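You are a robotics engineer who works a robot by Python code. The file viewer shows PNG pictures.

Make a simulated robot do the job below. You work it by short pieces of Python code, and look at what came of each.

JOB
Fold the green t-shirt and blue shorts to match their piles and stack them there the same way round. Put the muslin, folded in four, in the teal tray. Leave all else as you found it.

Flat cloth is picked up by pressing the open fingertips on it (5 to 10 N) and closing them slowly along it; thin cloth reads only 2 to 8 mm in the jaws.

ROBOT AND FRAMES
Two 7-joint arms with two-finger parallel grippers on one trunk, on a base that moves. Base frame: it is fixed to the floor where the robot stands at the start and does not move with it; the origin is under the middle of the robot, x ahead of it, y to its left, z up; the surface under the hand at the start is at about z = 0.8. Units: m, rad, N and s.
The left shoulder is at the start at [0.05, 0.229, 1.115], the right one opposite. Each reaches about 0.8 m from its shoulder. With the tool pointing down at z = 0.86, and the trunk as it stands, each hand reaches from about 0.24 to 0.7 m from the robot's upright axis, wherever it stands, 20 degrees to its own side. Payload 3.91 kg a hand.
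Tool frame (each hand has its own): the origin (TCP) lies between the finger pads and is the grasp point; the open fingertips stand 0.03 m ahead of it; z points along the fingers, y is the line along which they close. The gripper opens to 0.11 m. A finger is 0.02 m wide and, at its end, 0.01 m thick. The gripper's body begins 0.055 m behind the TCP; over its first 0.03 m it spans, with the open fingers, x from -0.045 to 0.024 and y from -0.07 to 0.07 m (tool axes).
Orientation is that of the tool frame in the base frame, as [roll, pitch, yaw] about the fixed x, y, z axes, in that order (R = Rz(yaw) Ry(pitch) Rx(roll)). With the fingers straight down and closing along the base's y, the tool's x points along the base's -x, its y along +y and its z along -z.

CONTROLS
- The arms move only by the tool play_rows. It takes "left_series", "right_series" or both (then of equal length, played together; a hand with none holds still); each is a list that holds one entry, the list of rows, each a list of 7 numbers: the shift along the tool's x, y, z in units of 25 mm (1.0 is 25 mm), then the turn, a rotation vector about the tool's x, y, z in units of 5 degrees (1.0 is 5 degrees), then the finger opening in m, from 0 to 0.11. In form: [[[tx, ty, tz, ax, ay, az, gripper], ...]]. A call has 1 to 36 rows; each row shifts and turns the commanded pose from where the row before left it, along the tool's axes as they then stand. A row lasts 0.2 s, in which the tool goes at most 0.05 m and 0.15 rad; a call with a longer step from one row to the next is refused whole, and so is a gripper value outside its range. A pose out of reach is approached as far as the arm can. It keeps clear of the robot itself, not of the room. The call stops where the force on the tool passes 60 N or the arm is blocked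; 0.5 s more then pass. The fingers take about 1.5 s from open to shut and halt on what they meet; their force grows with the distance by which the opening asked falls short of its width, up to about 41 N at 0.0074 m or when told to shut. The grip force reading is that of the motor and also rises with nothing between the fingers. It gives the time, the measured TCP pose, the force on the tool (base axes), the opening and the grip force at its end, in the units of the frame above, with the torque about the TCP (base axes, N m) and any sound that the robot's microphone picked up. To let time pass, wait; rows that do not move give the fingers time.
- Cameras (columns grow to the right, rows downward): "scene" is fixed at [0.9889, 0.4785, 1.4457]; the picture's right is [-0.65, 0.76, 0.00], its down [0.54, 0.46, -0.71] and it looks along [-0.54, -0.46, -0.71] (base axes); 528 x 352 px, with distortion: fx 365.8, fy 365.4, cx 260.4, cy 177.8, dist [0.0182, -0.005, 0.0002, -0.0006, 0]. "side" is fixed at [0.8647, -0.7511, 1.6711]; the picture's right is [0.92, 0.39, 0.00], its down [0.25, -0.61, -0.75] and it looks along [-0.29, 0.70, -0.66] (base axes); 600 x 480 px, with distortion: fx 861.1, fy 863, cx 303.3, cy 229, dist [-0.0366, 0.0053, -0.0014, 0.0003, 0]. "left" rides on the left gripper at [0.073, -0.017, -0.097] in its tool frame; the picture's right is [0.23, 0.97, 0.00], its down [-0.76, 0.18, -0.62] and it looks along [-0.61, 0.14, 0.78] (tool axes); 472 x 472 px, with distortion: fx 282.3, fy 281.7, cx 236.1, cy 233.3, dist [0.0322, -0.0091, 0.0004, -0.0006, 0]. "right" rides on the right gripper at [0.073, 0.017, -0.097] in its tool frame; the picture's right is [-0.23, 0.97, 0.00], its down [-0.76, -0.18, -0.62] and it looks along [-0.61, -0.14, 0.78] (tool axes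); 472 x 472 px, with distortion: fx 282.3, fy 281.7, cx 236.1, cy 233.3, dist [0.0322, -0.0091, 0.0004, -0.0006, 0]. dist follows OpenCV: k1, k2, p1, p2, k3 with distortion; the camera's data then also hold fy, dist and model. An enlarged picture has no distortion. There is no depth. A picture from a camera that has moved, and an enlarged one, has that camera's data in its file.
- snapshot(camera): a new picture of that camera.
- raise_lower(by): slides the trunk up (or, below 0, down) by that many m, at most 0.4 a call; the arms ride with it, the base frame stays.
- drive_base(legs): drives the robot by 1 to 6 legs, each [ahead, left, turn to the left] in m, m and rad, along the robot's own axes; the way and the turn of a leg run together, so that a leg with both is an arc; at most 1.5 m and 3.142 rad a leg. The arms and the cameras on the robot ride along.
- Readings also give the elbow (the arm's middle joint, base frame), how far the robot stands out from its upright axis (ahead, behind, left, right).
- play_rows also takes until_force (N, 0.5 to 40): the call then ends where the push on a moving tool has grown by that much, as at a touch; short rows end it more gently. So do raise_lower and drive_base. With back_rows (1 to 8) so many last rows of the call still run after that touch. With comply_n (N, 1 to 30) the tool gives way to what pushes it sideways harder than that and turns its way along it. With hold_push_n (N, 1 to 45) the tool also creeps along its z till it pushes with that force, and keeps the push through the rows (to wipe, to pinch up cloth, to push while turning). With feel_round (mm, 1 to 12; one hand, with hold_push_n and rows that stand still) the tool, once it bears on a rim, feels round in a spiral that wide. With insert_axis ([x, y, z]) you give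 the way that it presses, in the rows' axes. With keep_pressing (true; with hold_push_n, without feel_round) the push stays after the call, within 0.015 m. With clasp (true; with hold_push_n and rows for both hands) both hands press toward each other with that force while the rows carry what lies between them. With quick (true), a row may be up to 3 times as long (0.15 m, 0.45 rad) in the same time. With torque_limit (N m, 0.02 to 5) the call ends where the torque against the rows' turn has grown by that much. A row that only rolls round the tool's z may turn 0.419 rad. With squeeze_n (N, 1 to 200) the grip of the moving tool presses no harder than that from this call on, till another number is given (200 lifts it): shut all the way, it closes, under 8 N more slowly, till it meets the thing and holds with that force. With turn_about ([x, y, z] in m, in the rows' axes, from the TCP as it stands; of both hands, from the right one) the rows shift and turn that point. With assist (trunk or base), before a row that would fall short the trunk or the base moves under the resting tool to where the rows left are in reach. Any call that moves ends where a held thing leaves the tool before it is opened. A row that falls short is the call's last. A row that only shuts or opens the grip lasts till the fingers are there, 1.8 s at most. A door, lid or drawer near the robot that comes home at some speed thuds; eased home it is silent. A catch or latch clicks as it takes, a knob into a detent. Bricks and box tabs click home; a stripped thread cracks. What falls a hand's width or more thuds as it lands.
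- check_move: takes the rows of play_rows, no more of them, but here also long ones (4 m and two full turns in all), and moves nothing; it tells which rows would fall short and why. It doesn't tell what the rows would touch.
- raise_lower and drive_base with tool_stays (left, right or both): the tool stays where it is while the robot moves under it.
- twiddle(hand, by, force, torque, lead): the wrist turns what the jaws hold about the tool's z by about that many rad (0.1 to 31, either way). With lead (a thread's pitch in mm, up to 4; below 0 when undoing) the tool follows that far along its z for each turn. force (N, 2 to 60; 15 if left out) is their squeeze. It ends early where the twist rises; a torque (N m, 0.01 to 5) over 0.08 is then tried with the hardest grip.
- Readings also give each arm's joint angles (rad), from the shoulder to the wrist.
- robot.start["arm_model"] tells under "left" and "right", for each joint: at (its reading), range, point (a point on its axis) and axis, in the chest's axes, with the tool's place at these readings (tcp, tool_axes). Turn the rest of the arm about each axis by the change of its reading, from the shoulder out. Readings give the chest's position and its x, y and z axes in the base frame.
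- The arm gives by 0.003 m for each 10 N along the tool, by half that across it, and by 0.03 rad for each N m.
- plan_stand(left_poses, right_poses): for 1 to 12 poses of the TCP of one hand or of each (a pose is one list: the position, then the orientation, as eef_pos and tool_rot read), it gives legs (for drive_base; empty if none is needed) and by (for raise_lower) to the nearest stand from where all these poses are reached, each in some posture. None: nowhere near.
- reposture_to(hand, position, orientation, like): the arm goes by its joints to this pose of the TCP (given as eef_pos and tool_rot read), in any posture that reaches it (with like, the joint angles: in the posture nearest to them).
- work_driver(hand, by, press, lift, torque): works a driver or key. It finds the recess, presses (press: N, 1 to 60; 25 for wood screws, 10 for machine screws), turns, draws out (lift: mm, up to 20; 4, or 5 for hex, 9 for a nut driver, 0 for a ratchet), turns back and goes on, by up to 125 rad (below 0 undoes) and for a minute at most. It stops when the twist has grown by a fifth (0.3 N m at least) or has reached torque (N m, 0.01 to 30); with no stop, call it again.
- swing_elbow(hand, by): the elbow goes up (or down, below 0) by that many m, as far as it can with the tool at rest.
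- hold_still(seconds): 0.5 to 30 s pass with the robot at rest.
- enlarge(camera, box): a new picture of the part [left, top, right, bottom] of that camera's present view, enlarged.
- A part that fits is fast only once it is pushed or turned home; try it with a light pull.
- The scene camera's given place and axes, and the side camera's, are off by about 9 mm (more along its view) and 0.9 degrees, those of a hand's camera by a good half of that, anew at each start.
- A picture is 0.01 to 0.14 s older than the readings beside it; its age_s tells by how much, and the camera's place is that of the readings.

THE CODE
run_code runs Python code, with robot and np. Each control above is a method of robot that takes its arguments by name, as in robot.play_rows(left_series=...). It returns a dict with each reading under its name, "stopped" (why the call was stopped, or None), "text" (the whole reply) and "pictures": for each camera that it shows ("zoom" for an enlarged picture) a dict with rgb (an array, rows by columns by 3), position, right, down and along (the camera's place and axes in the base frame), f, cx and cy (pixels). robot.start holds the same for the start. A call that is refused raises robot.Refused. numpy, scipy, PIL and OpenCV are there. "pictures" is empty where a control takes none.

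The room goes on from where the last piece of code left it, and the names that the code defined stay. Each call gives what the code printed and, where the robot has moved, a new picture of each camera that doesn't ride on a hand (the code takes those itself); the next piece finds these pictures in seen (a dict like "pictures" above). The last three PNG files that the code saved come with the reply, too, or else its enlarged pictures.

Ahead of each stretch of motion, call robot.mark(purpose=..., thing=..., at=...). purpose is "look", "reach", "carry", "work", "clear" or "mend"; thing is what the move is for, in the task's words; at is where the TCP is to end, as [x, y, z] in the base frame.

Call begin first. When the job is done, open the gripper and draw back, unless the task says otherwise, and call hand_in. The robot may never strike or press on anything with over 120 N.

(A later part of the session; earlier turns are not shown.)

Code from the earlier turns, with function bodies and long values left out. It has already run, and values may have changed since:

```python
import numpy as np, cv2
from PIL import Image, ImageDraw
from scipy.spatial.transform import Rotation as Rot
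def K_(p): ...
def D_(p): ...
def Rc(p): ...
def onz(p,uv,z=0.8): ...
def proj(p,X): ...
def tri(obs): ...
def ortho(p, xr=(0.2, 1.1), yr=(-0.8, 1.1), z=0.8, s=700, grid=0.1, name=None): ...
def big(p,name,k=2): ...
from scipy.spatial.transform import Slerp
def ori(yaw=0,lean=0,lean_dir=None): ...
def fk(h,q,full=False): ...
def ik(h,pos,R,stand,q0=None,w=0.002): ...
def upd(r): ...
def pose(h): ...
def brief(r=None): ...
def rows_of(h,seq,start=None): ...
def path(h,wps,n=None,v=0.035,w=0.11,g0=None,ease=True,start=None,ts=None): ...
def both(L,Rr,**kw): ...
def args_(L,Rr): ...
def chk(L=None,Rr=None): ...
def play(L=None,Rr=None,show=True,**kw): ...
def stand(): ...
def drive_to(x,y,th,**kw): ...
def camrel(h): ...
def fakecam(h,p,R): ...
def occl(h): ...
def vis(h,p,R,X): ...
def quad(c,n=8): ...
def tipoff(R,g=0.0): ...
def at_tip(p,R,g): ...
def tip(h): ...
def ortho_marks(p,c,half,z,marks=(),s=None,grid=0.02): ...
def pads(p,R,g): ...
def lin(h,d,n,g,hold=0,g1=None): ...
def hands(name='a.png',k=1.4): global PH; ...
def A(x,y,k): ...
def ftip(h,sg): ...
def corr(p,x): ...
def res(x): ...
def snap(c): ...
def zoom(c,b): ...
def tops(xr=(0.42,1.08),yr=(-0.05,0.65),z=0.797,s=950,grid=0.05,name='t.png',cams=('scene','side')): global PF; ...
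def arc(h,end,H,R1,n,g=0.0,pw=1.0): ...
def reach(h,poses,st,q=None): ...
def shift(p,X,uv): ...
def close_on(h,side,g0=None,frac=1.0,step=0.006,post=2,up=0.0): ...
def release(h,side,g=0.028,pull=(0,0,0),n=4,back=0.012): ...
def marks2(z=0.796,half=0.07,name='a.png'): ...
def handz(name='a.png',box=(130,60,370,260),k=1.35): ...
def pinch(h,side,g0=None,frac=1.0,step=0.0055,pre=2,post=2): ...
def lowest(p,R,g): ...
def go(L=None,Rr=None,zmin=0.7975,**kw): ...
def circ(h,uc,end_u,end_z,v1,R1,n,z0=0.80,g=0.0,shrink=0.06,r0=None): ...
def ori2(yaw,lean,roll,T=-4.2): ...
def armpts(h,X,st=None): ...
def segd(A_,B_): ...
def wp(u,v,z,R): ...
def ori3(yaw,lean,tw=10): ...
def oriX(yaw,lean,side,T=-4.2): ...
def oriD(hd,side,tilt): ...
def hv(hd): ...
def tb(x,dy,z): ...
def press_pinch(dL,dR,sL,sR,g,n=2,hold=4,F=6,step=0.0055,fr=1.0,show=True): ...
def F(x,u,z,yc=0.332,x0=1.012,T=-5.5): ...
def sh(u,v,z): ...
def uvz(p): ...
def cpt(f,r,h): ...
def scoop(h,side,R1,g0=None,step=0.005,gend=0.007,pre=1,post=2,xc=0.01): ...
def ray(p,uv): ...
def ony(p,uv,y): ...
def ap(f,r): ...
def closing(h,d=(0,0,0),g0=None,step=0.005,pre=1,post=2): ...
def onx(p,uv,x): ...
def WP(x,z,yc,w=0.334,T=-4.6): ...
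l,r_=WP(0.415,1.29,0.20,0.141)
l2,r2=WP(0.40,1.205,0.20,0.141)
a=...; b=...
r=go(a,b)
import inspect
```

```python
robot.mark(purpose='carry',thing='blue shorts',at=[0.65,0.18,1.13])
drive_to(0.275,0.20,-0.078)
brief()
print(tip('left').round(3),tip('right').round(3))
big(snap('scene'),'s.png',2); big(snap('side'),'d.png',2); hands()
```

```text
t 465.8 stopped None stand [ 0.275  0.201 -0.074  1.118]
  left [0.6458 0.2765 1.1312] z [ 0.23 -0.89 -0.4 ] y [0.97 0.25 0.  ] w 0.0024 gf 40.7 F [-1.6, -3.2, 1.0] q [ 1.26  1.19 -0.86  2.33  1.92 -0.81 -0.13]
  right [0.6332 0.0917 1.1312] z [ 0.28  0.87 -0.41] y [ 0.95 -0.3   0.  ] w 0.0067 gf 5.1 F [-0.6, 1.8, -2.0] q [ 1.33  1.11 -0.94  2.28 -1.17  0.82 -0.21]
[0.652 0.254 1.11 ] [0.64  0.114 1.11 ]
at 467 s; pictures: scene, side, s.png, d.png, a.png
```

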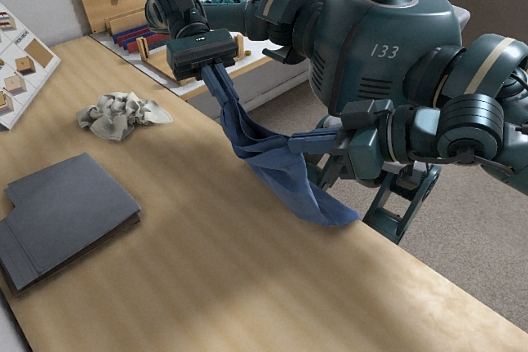

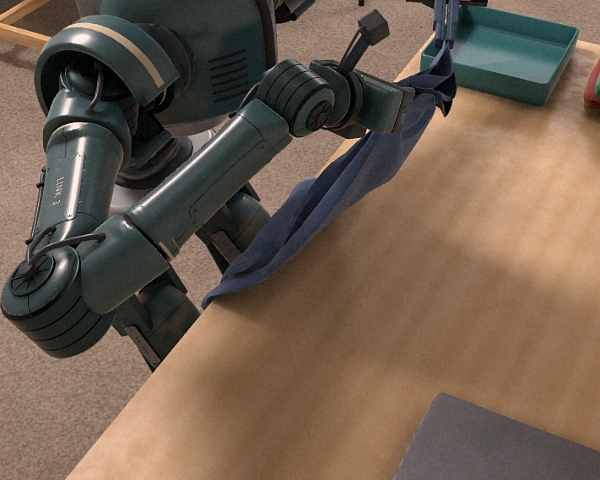

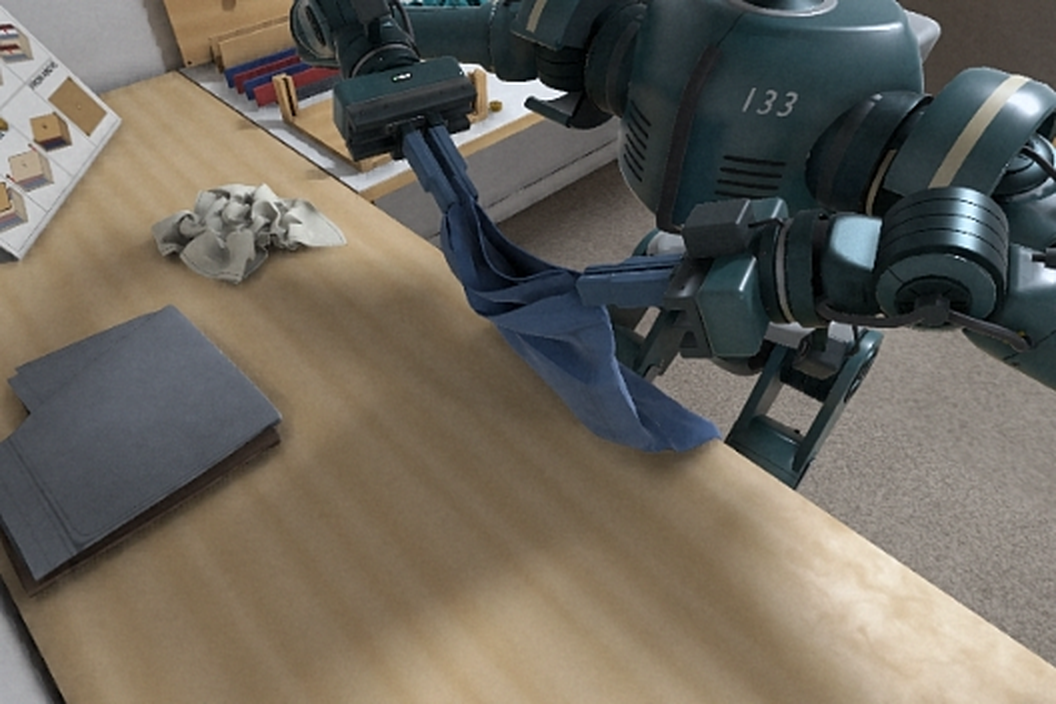

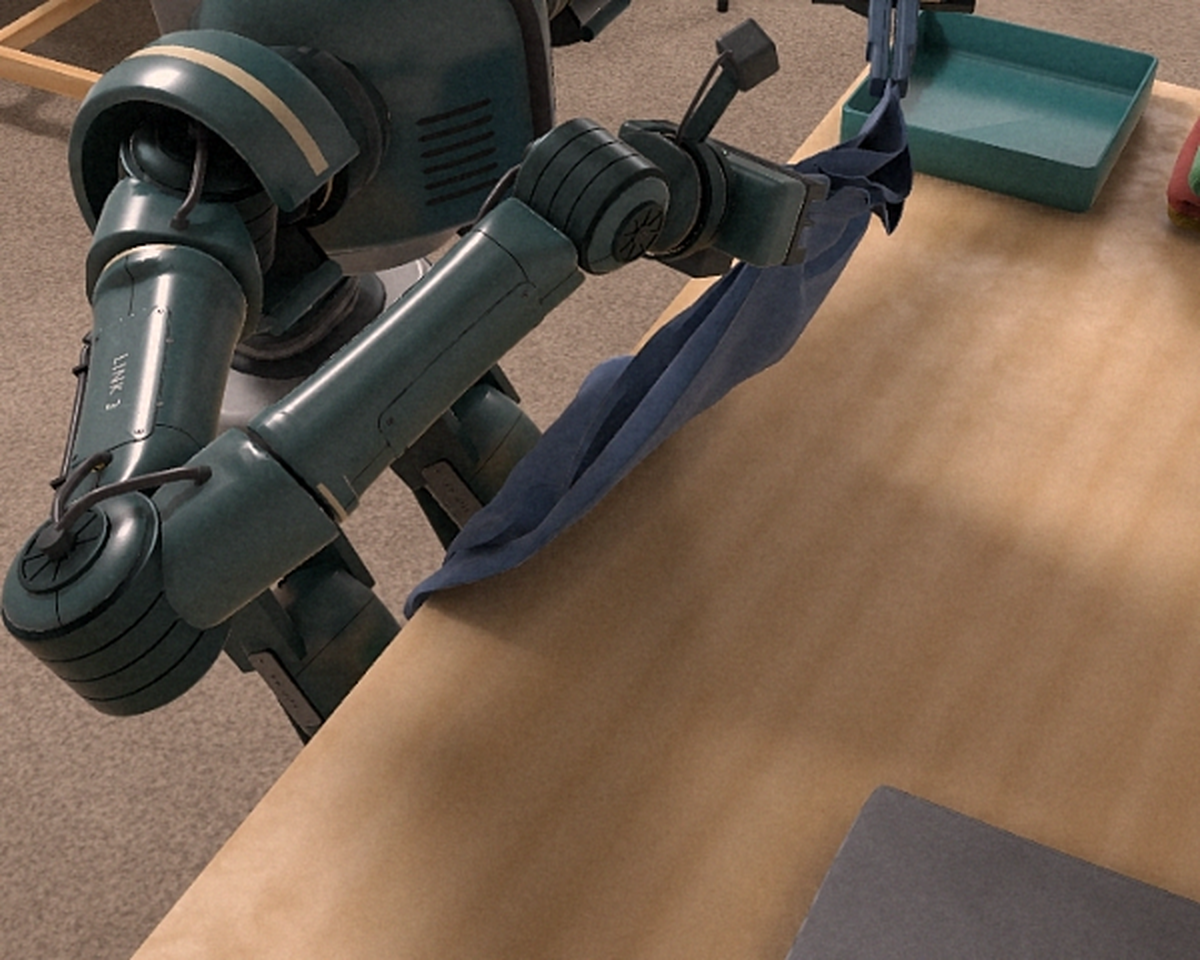

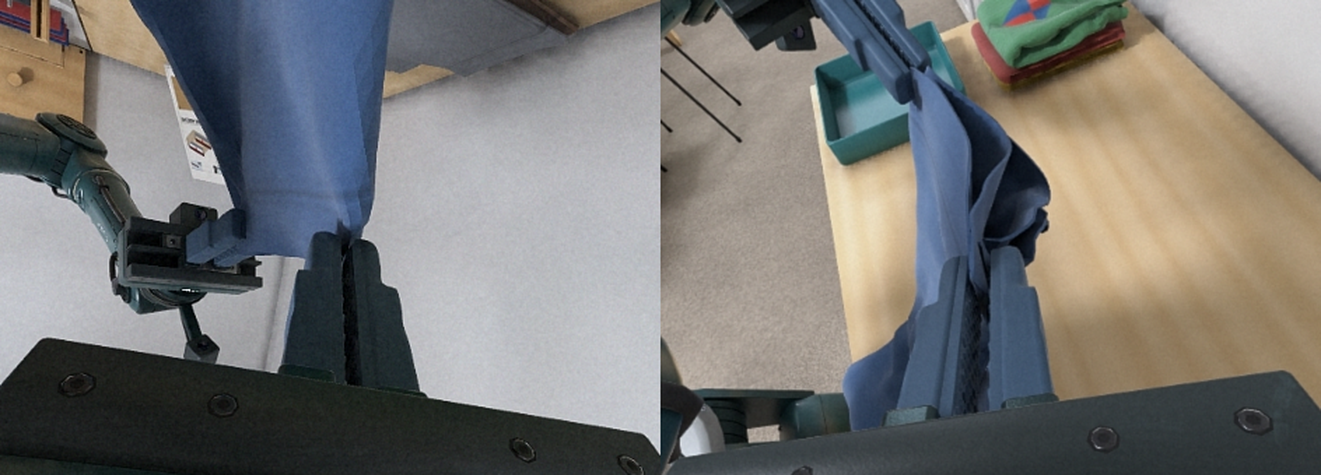

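```python
RLa,RRa=pose('left')[1],pose('right')[1]
RLb,RRb=oriD(30,40,6),oriD(-45,-42,6)
def sl(a,b,u): return Slerp([0,1],Rot.concatenate([a,b]))(u)
WL=[];WR=[]
for x,z,yc,w,u in [(0.76,0.99,0.178,0.138,0.25),(0.86,0.885,0.172,0.134,0.65),(0.935,0.815,0.168,0.128,1.0)]:
    a,b=WP(x,z,yc,w)
    WL.append(at_tip(a,sl(RLa,RLb,u),0.0));WR.append(at_tip(b,sl(RRa,RRb,u),0.0))
L,Rr=both(WL,WR,gl=0.0,gr=0.0,v=0.028)
print(len(L), [np.round(lowest(*x),3) for x in (L[-1],Rr[-1])])
print(robot.check_move(**args_(L,Rr))['text'])
print([round(float(np.linalg.norm((a[0]+tipoff(a[1]))-(b[0]+tipoff(b[1])))),3) for a,b in zip(L,Rr)])
```

```text
19 [array([0.814, 0.84 ]), array([0.814, 0.847])]
every row is in reach
[0.14, 0.141, 0.14, 0.14, 0.14, 0.139, 0.139, 0.138, 0.138, 0.137, 0.136, 0.135, 0.135, 0.134, 0.133, 0.132, 0.13, 0.129, 0.128]
at 468 s; pictures: scene, side
```

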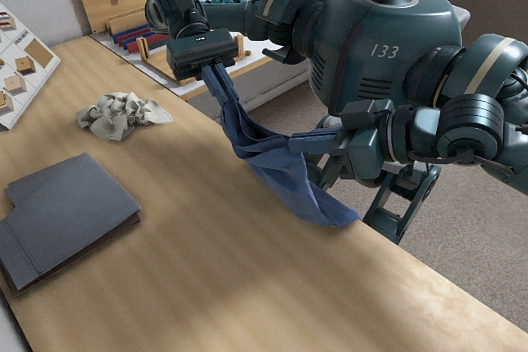

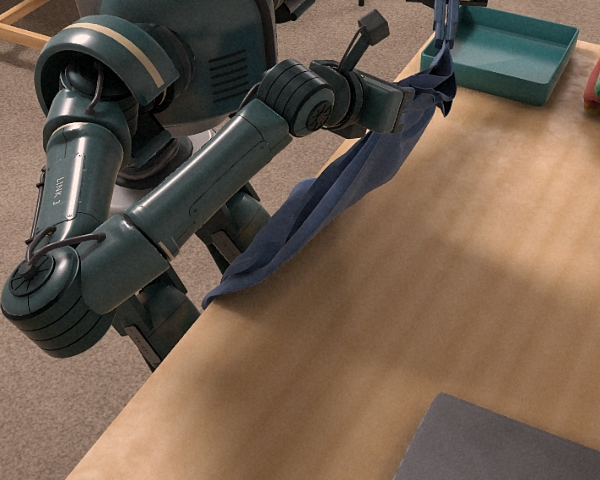

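```python
robot.mark(purpose='carry',thing='blue shorts',at=list(map(float,L[-1][0])))
go(L,Rr)
print(tip('left').round(3),tip('right').round(3))
big(snap('scene'),'s.png',2); big(snap('side'),'d.png',2); hands()
```

```text
t 472.4 stopped None stand [ 0.275  0.201 -0.074  1.118]
  left [0.9364 0.244  0.8434] z [ 0.26 -0.6  -0.76] y [ 0.86  0.5  -0.1 ] w 0.0024 gf 40.6 F [-0.7, -1.1, 0.9] q [ 1.19  0.38 -1.22  0.92  1.64 -0.95 -0.62]
  right [0.9229 0.0938 0.8438] z [ 0.42  0.53 -0.74] y [ 0.71 -0.7  -0.1 ] w 0.0067 gf 5.6 F [-1.1, 0.1, -0.2] q [ 1.21  0.37 -1.33  1.02 -1.58  0.8  -0.35]
[0.94  0.232 0.814] [0.93  0.105 0.815]
at 472 s; pictures: scene, side, s.png, d.png, a.png
```

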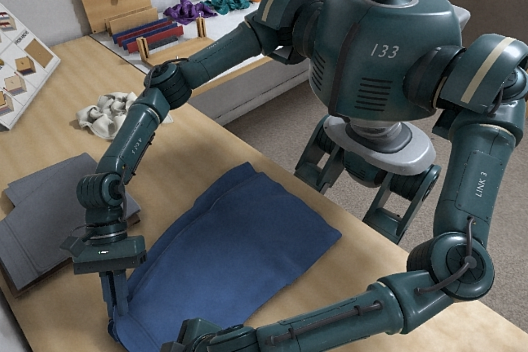

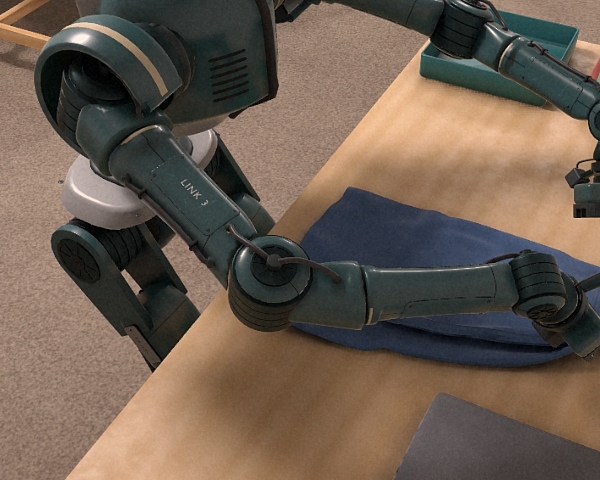

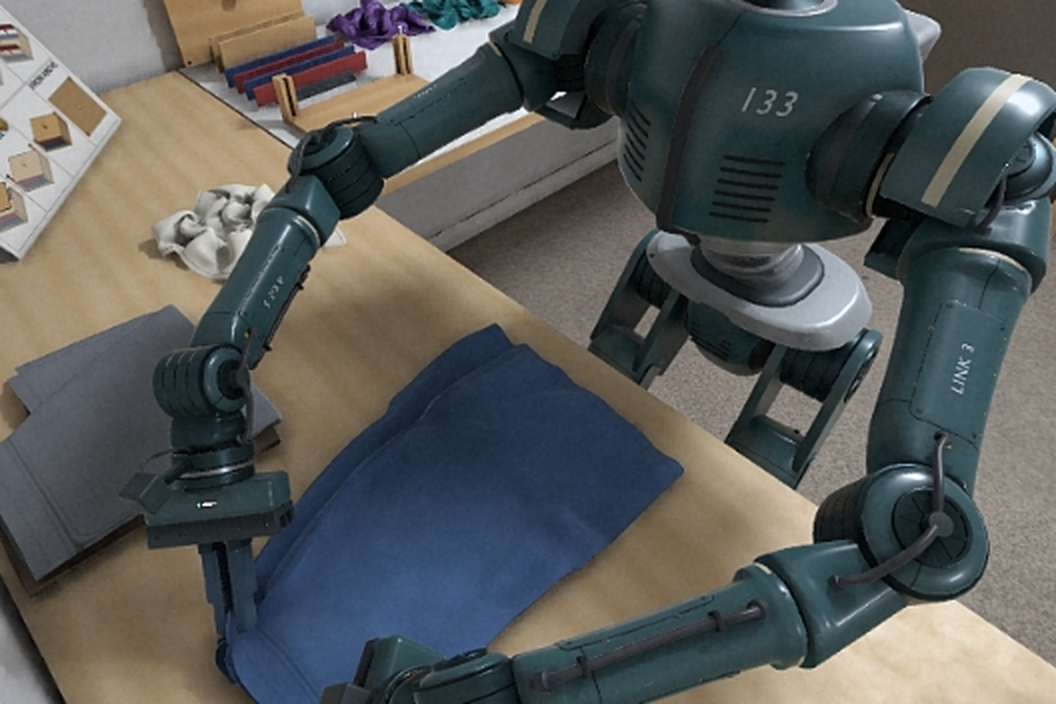

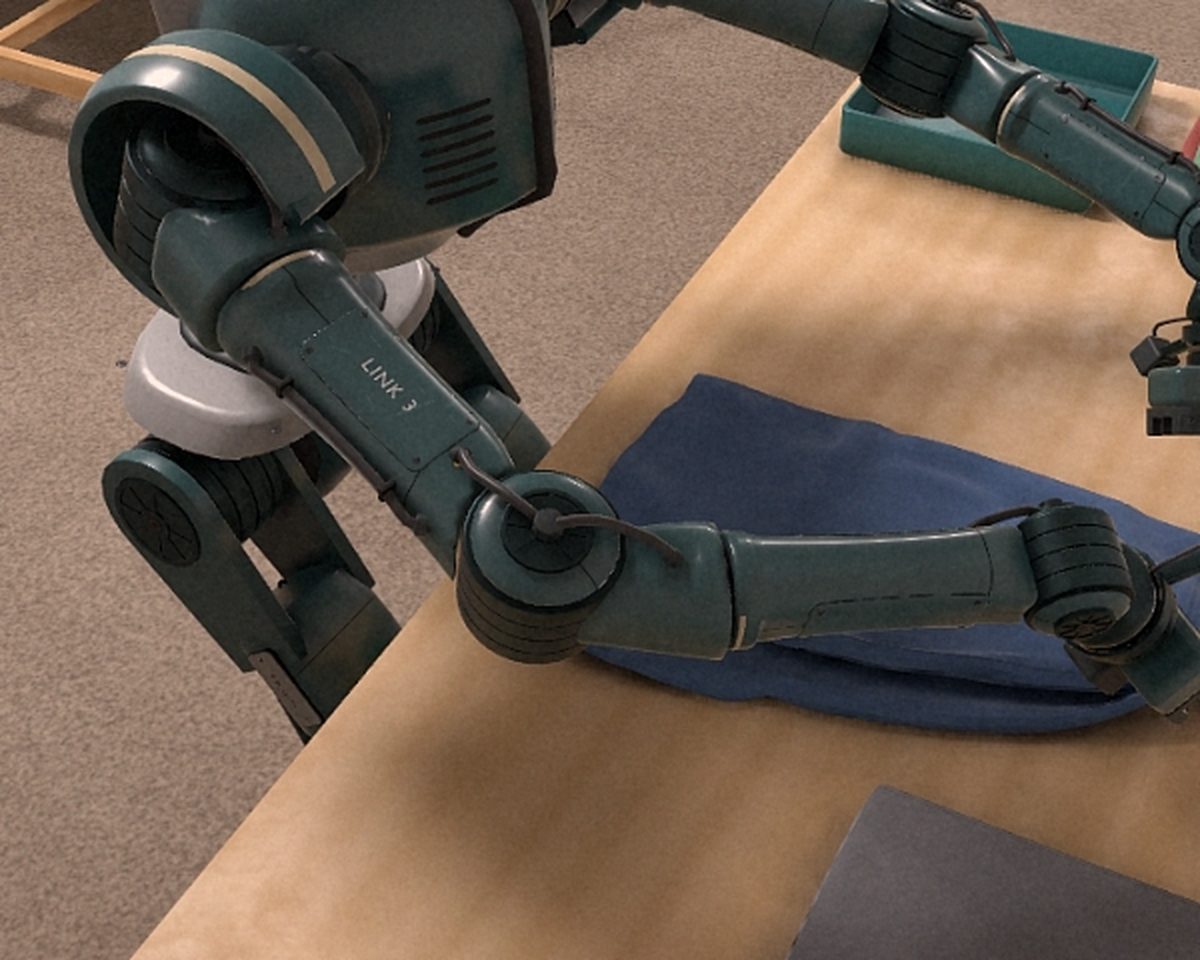

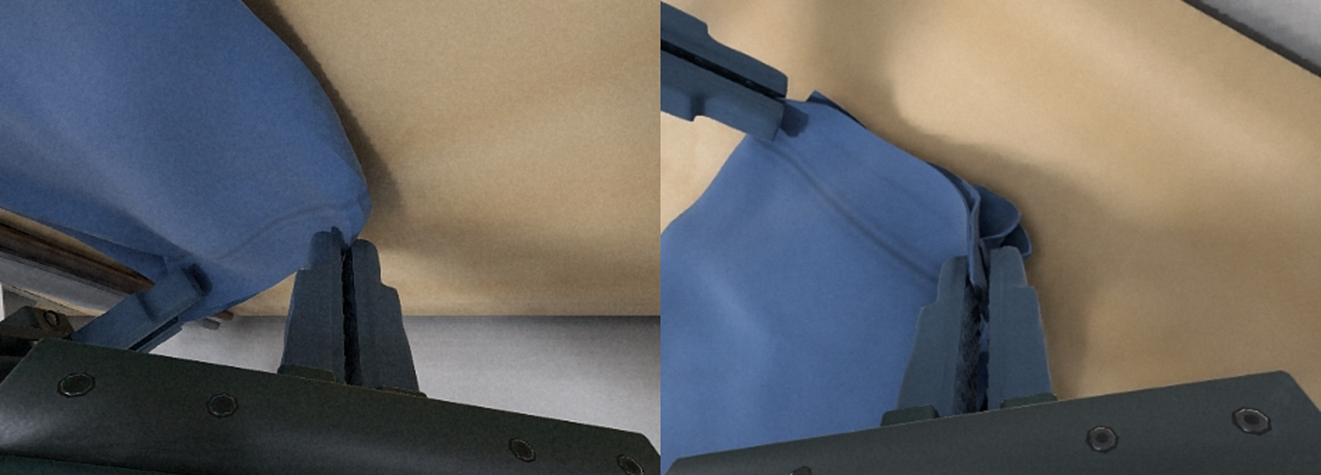

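```python
robot.mark(purpose='clear',thing='blue shorts',at=[0.80,0.33,0.93])
L=release('left',-1,0.03,pull=(0.012,0.0,-0.006));Rr=release('right',-1,0.034,pull=(0.012,-0.002,-0.005))
WL=[at_tip((0.93,0.27,0.87),oriD(30,36,4),0.04),at_tip((0.80,0.37,0.95),oriD(40,25,0),0.045)]
WR=[at_tip((0.92,0.07,0.87),oriD(-45,-38,4),0.04),at_tip((0.78,-0.04,0.96),oriD(-50,-25,0),0.045)]
L2=path('left',WL,n=9,g0=0.03,start=L[-1][:2]);R2=path('right',WR,n=9,g0=0.034,start=Rr[-1][:2])
go(L+L2,Rr+R2)
tops(xr=(0.40,1.06),yr=(-0.15,0.42),z=0.798); hands()
```

```text
t 476.0 stopped None stand [ 0.275  0.2   -0.074  1.117]
  left [0.7983 0.3717 0.9819] z [ 0.26 -0.33 -0.91] y [ 0.77  0.64 -0.01] w 0.0437 gf 0.1 F [-0.4, -0.9, 0.7] q [ 1.42  0.96 -1.26  1.81  1.52 -1.34  0.04]
  right [ 0.7782 -0.0427  0.992 ] z [ 0.32  0.28 -0.91] y [ 0.65 -0.76 -0.01] w 0.0446 gf 0.1 F [-0.2, 0.3, 0.3] q [ 1.51  0.93 -1.34  1.77 -1.59  1.32  0.06]
at 476 s; pictures: scene, side, t.png, a.png
```

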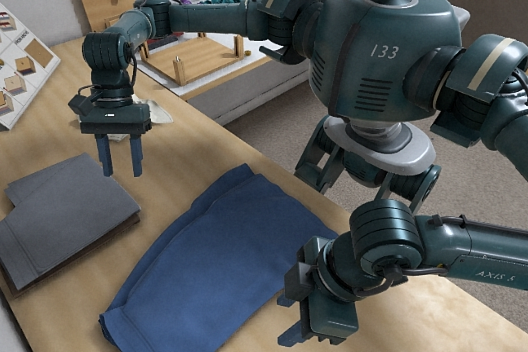

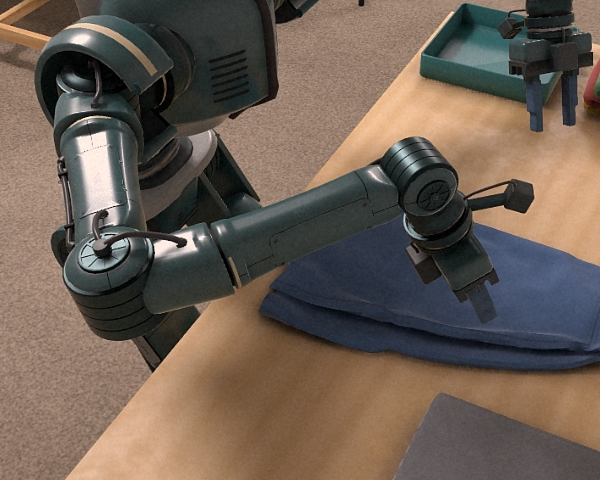

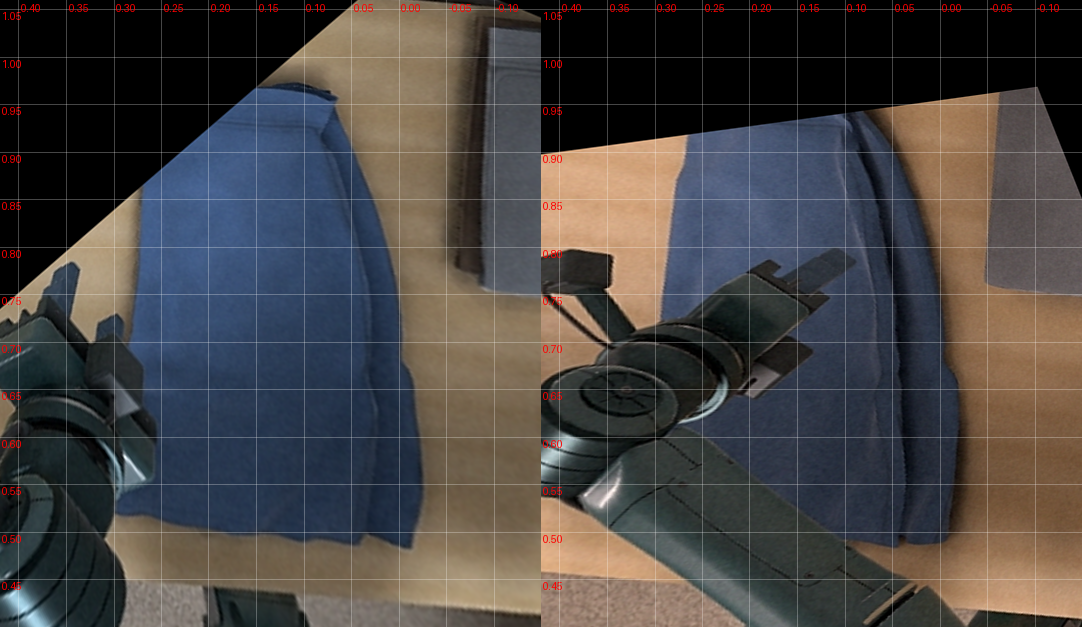

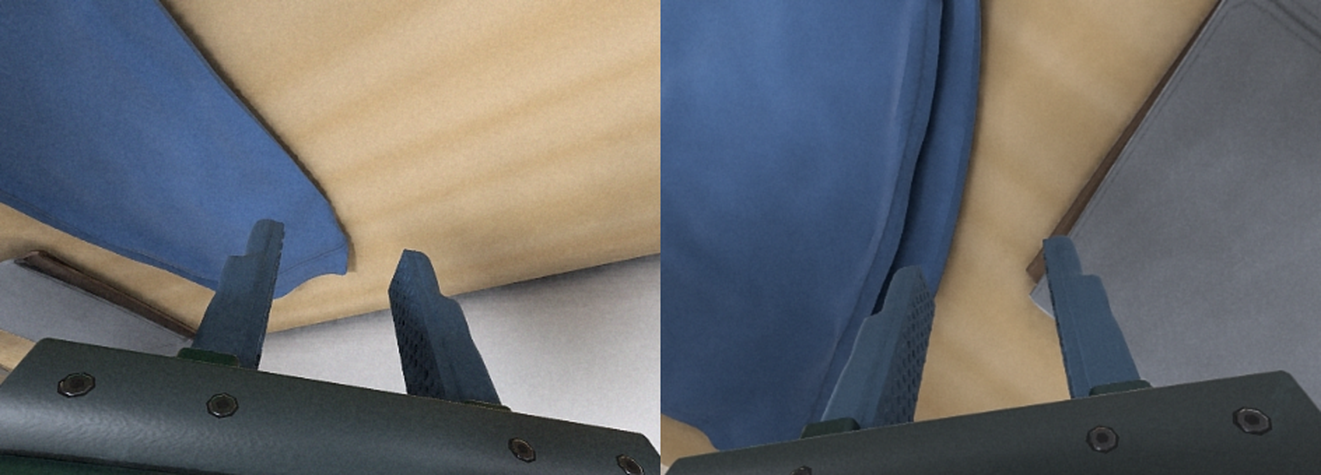

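```python
z1=zoom('scene',(85,150,365,352)); z2=zoom('side',(240,200,600,400))
big(z1,'s.png',1.5); big(z2,'d.png',1.5)
PH={c:snap(c) for c in('left','right')}
Image.fromarray(np.hstack([np.array(ortho(PH[c],(0.6,1.05),(-0.1,0.35),0.80,1300,0.05)) for c in PH])).save('t.png')
```

```text
at 476 s; pictures: s.png, d.png, t.png
```

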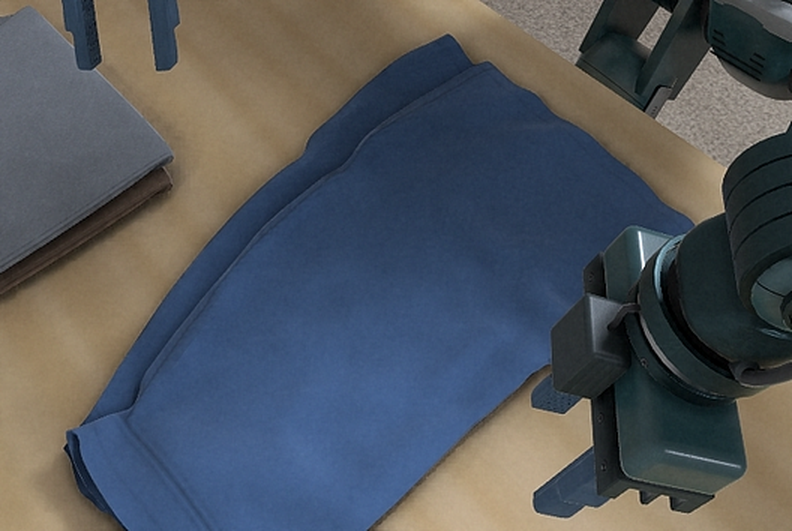

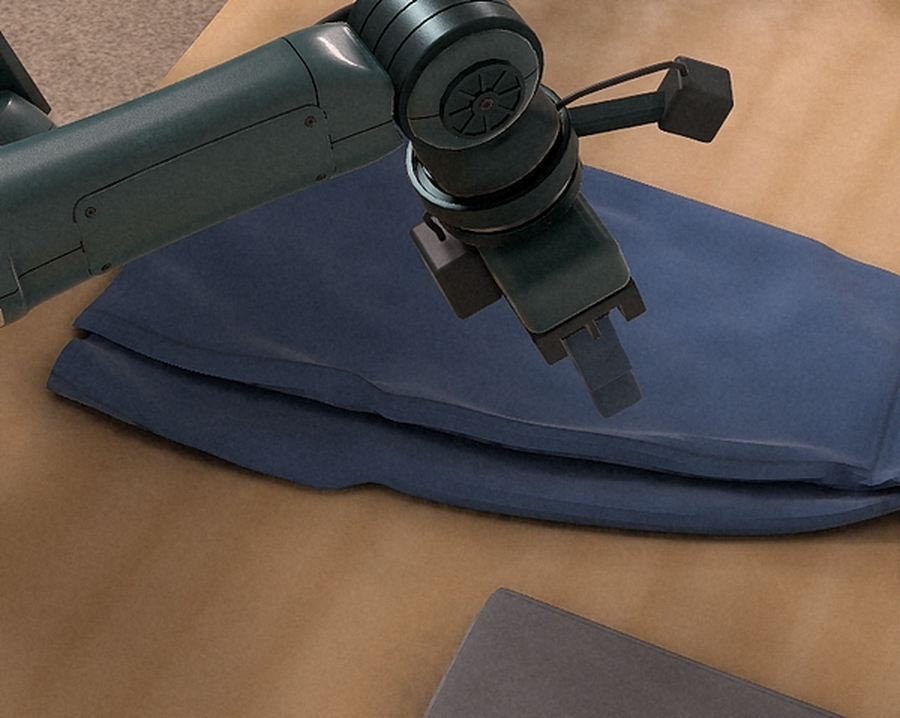

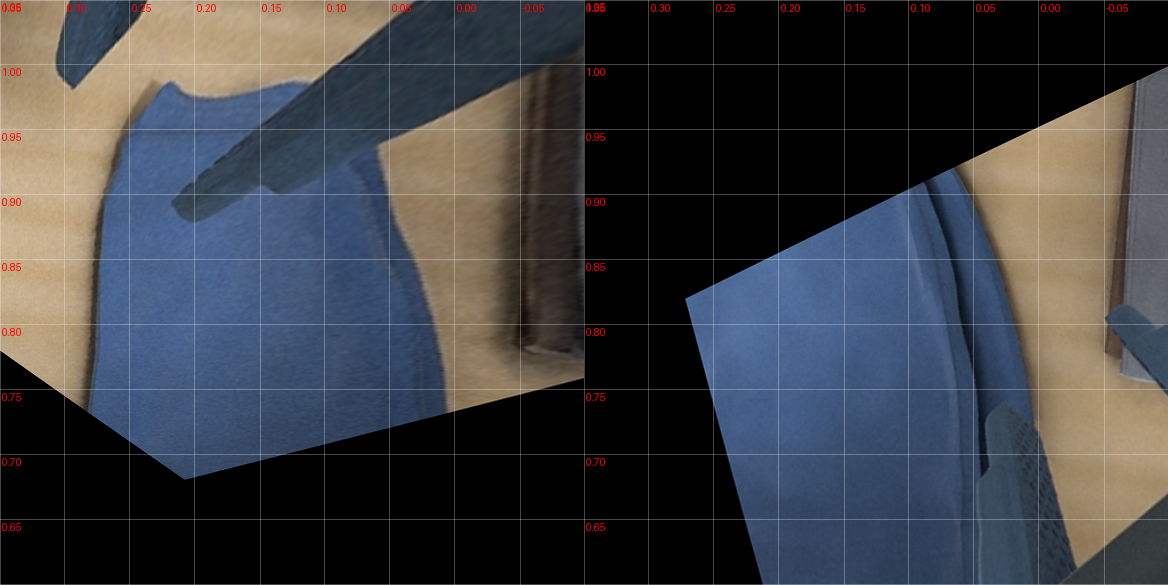

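```python
robot.mark(purpose='reach',thing='blue shorts',at=[0.65,0.05,0.875])
RT=oriD(-90,-8,-5)
Rr=path('right',[at_tip((0.70,0.02,0.90),oriD(-80,-12,-3),0.044),at_tip((0.65,0.05,0.848),RT,0.044)],n=9,g0=0.045)
go(None,Rr)
pr=snap('right');big(pr,'a.png',2)
z2=zoom('side',(240,220,540,400));big(z2,'d.png',1.5)
Image.fromarray(np.array(ortho_marks(pr,tip('right'),0.08,0.808,pads(*pose('right'),0.044)))).save('t.png')
```

```text
t 478.2 stopped None stand [ 0.275  0.201 -0.074  1.118]
  left [0.7984 0.3717 0.9819] z [ 0.26 -0.33 -0.91] y [ 0.77  0.64 -0.01] w 0.0437 gf 0.2 F [-0.3, -1.0, 0.5] q [ 1.42  0.96 -1.26  1.81  1.52 -1.34  0.04]
  right [0.6553 0.054  0.8784] z [ 0.14 -0.09 -0.99] y [-0.   -1.    0.09] w 0.0446 gf 0.0 F [-0.1, 0.1, 0.7] q [ 1.42  0.64 -1.59  2.09 -1.88  1.6   1.38]
at 478 s; pictures: scene, side, a.png, d.png, t.png
```

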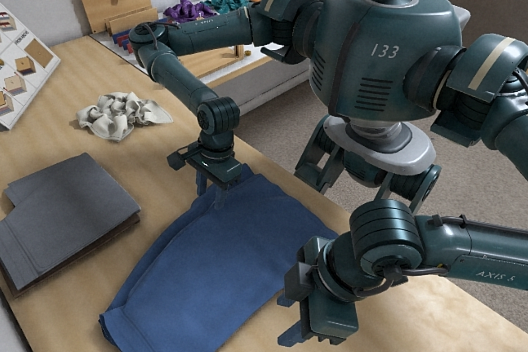

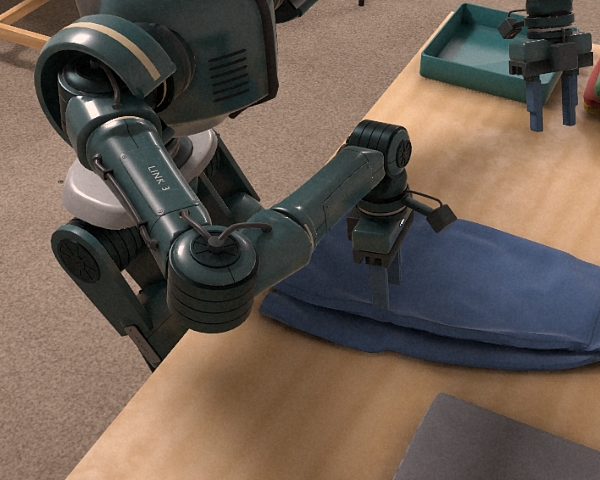

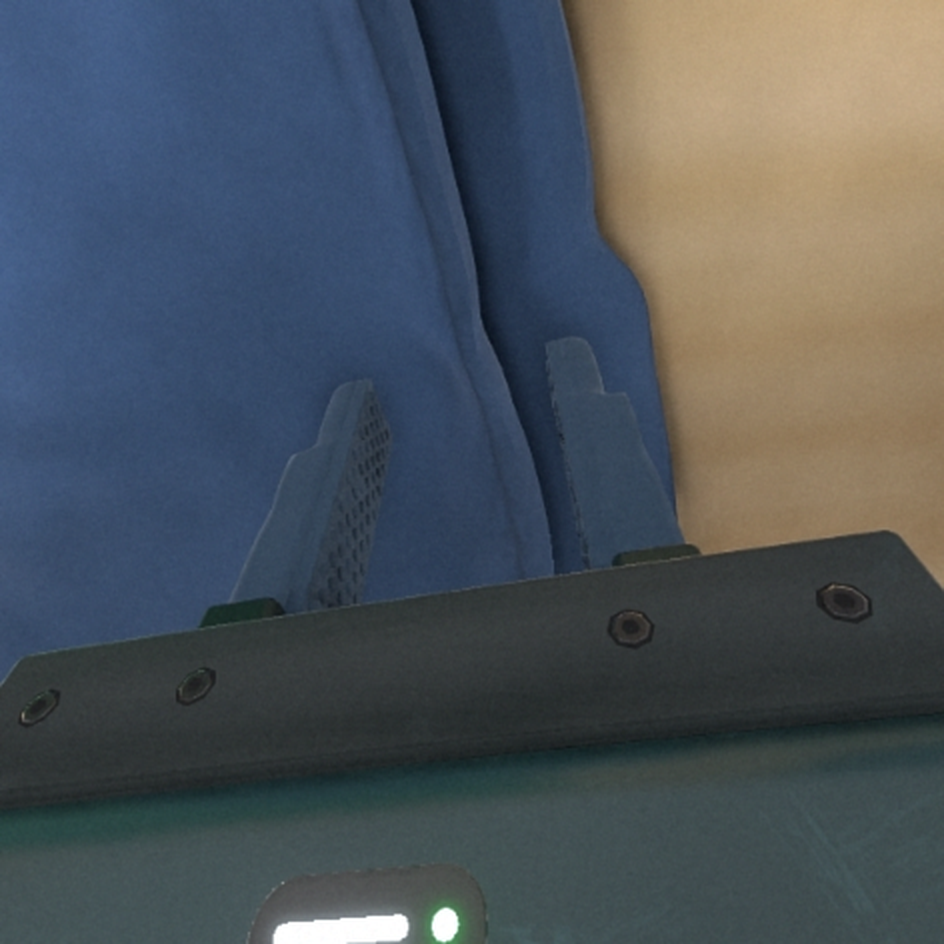

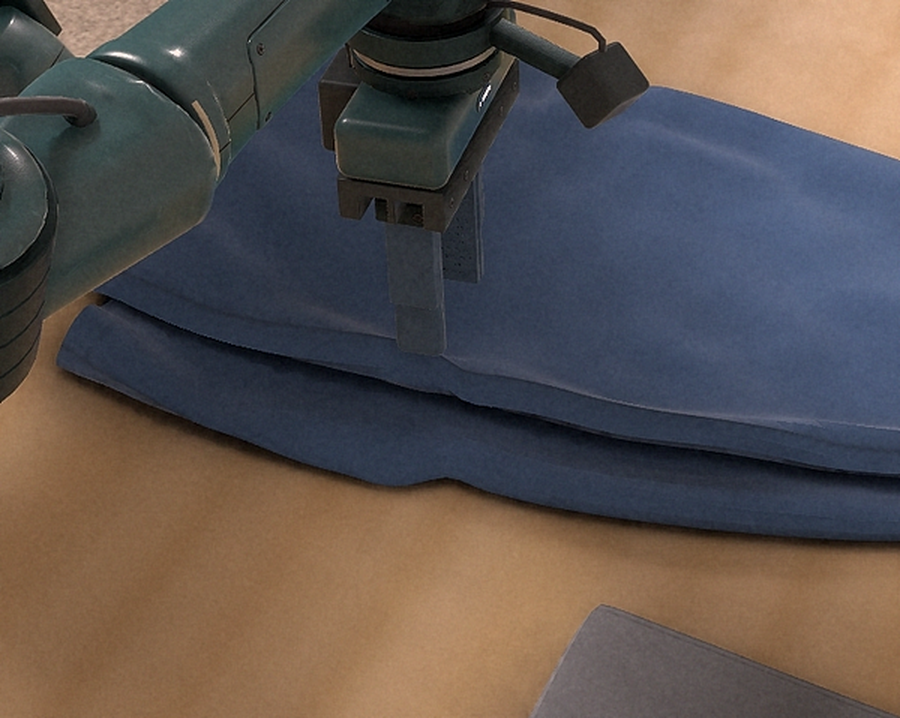

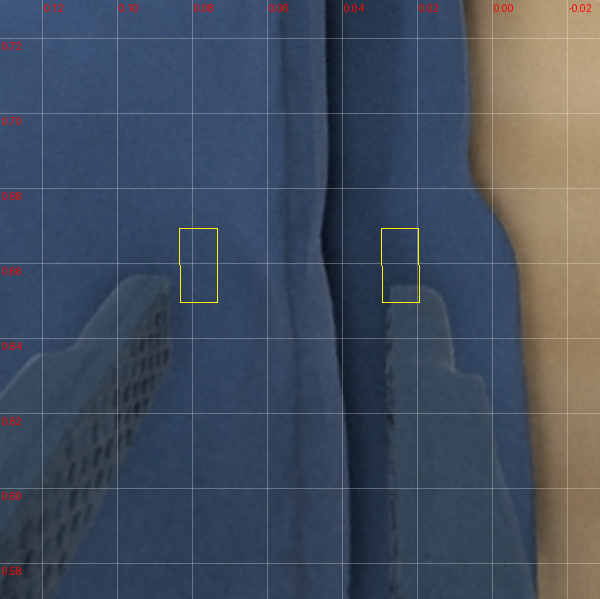

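```python
robot.mark(purpose='reach',thing='blue shorts',at=[0.655,0.052,0.833])
RT=oriD(-90,-6,-7)
Rr=path('right',[at_tip((0.645,0.051,0.806),RT,0.040)],n=3,g0=0.044)
go(None,Rr)
press_pinch(None,(0,0,-0.003),None,-1,0.040,F=4)
z2=zoom('side',(240,220,540,400));big(z2,'d.png',1.5)
```

```text
t 479.4 stopped None stand [ 0.275  0.201 -0.074  1.118]
  left [0.7984 0.3716 0.9819] z [ 0.26 -0.33 -0.91] y [ 0.77  0.64 -0.01] w 0.0437 gf 0.1 F [-0.3, -0.9, 0.6] q [ 1.42  0.96 -1.26  1.81  1.52 -1.34  0.04]
  right [0.6486 0.0539 0.8368] z [ 0.11 -0.12 -0.99] y [ 0.   -0.99  0.12] w 0.0418 gf 0.1 F [-0.1, 0.1, 1.0] q [ 1.35  0.61 -1.65  2.05 -1.95  1.57  1.38]
t 480.8 stopped None stand [ 0.275  0.201 -0.074  1.118]
  left [0.7982 0.3716 0.9819] z [ 0.26 -0.33 -0.91] y [ 0.77  0.64 -0.01] w 0.0437 gf 0.2 F [-0.2, -1.0, 0.5] q [ 1.42  0.96 -1.26  1.81  1.52 -1.34  0.04]
  right [0.649  0.0542 0.8355] z [ 0.11 -0.12 -0.99] y [ 0.   -0.99  0.12] w 0.0415 gf 0.1 F [-0.4, -0.8, 4.0] q [ 1.35  0.61 -1.65  2.05 -1.95  1.57  1.38]
[array([0.6452, 0.0506, 0.8051])]
t 482.7 stopped None stand [ 0.275  0.2   -0.074  1.118]
  left [0.7983 0.3715 0.9819] z [ 0.26 -0.33 -0.91] y [ 0.77  0.64 -0.01] w 0.0437 gf 0.0 F [-0.3, -1.0, 0.4] q [ 1.42  0.96 -1.26  1.81  1.52 -1.34  0.04]
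  right [0.6488 0.0719 0.8338] z [ 0.1  -0.13 -0.99] y [ 0.   -0.99  0.13] w 0.0024 gf 31.7 F [-1.0, -1.4, 4.0] q [ 1.34  0.55 -1.65  2.02 -1.96  1.59  1.41]
[array([0.6451, 0.068 , 0.8035])]
at 483 s; pictures: scene, side, b.png, a.png, d.png
```

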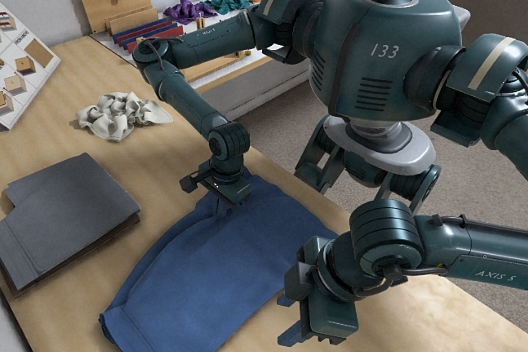

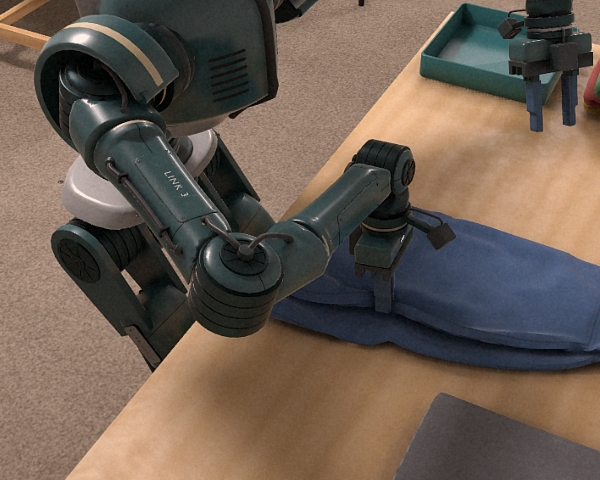

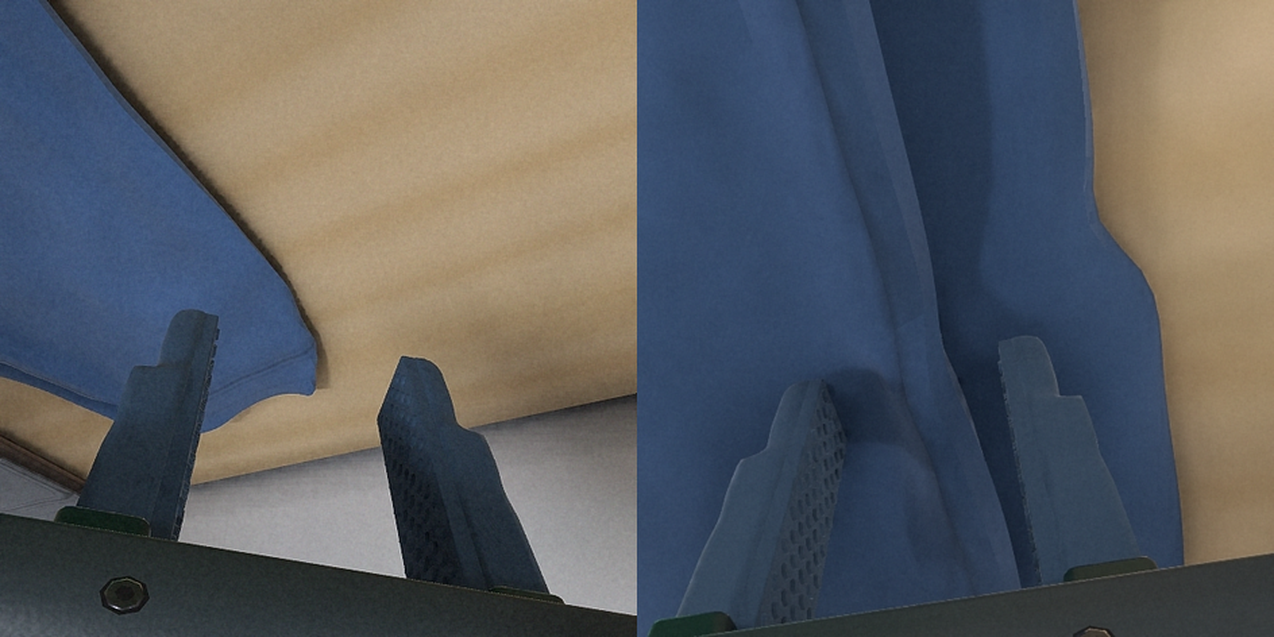

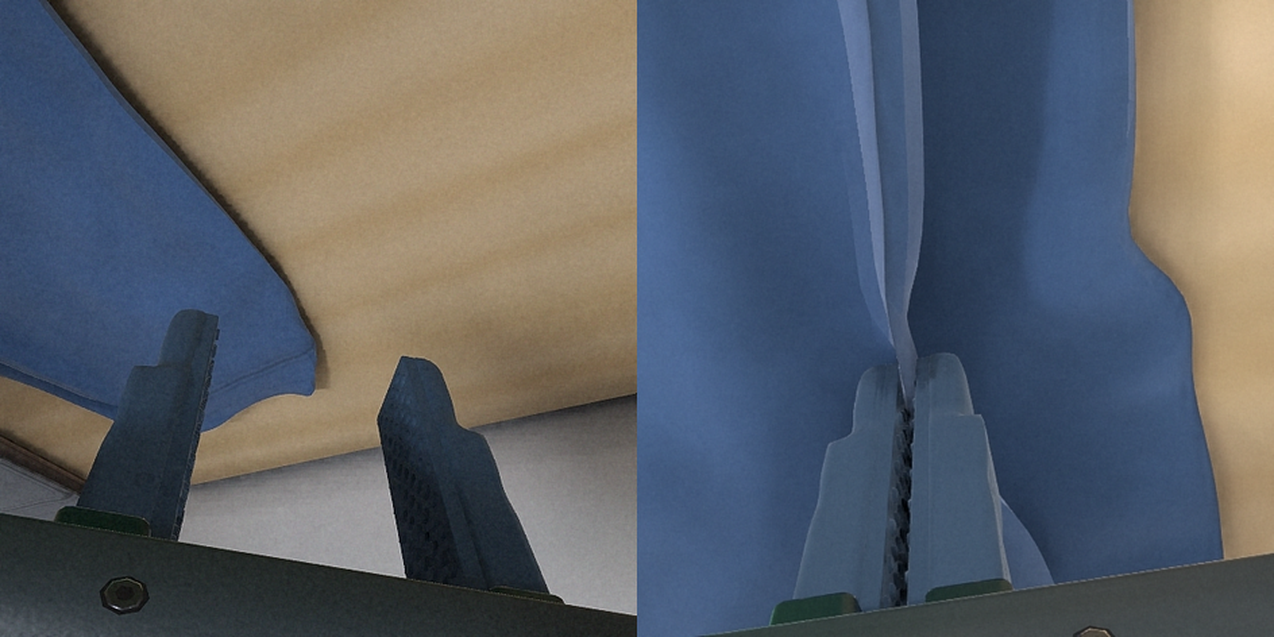

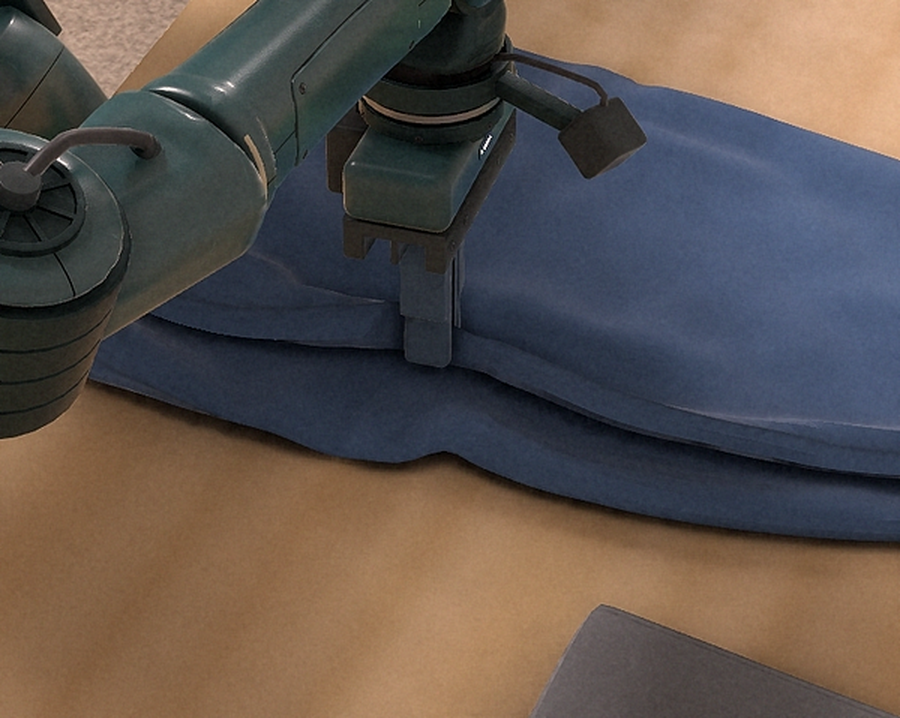

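```python
robot.mark(purpose='work',thing='blue shorts',at=[0.648,0.01,0.85])
Rr=path('right',[at_tip((0.645,0.062,0.822),oriD(-90,-6,0),0.0),at_tip((0.644,0.04,0.83),oriD(-90,-6,12),0.0),at_tip((0.643,0.018,0.822),oriD(-90,-6,22),0.0)],n=8,g0=0.0)
go(None,Rr)
tops(xr=(0.40,1.06),yr=(-0.15,0.42),z=0.80)
pr=snap('right');big(pr,'a.png',1.5)
z2=zoom('side',(240,220,600,420));big(z2,'d.png',1.5)
```

```text
t 484.9 stopped None stand [ 0.275  0.201 -0.074  1.118]
  left [0.7984 0.3717 0.9818] z [ 0.26 -0.33 -0.91] y [ 0.77  0.64 -0.01] w 0.0437 gf 0.0 F [-0.4, -1.2, 0.5] q [ 1.42  0.96 -1.26  1.81  1.52 -1.34  0.04]
  right [0.6456 0.007  0.8487] z [ 0.1   0.38 -0.92] y [ 0.   -0.92 -0.39] w 0.0024 gf 32.1 F [0.3, 1.6, -0.4] q [ 1.19  1.06 -1.46  2.12 -1.7   1.09  0.96]
at 486 s; pictures: scene, side, t.png, a.png, d.png
```

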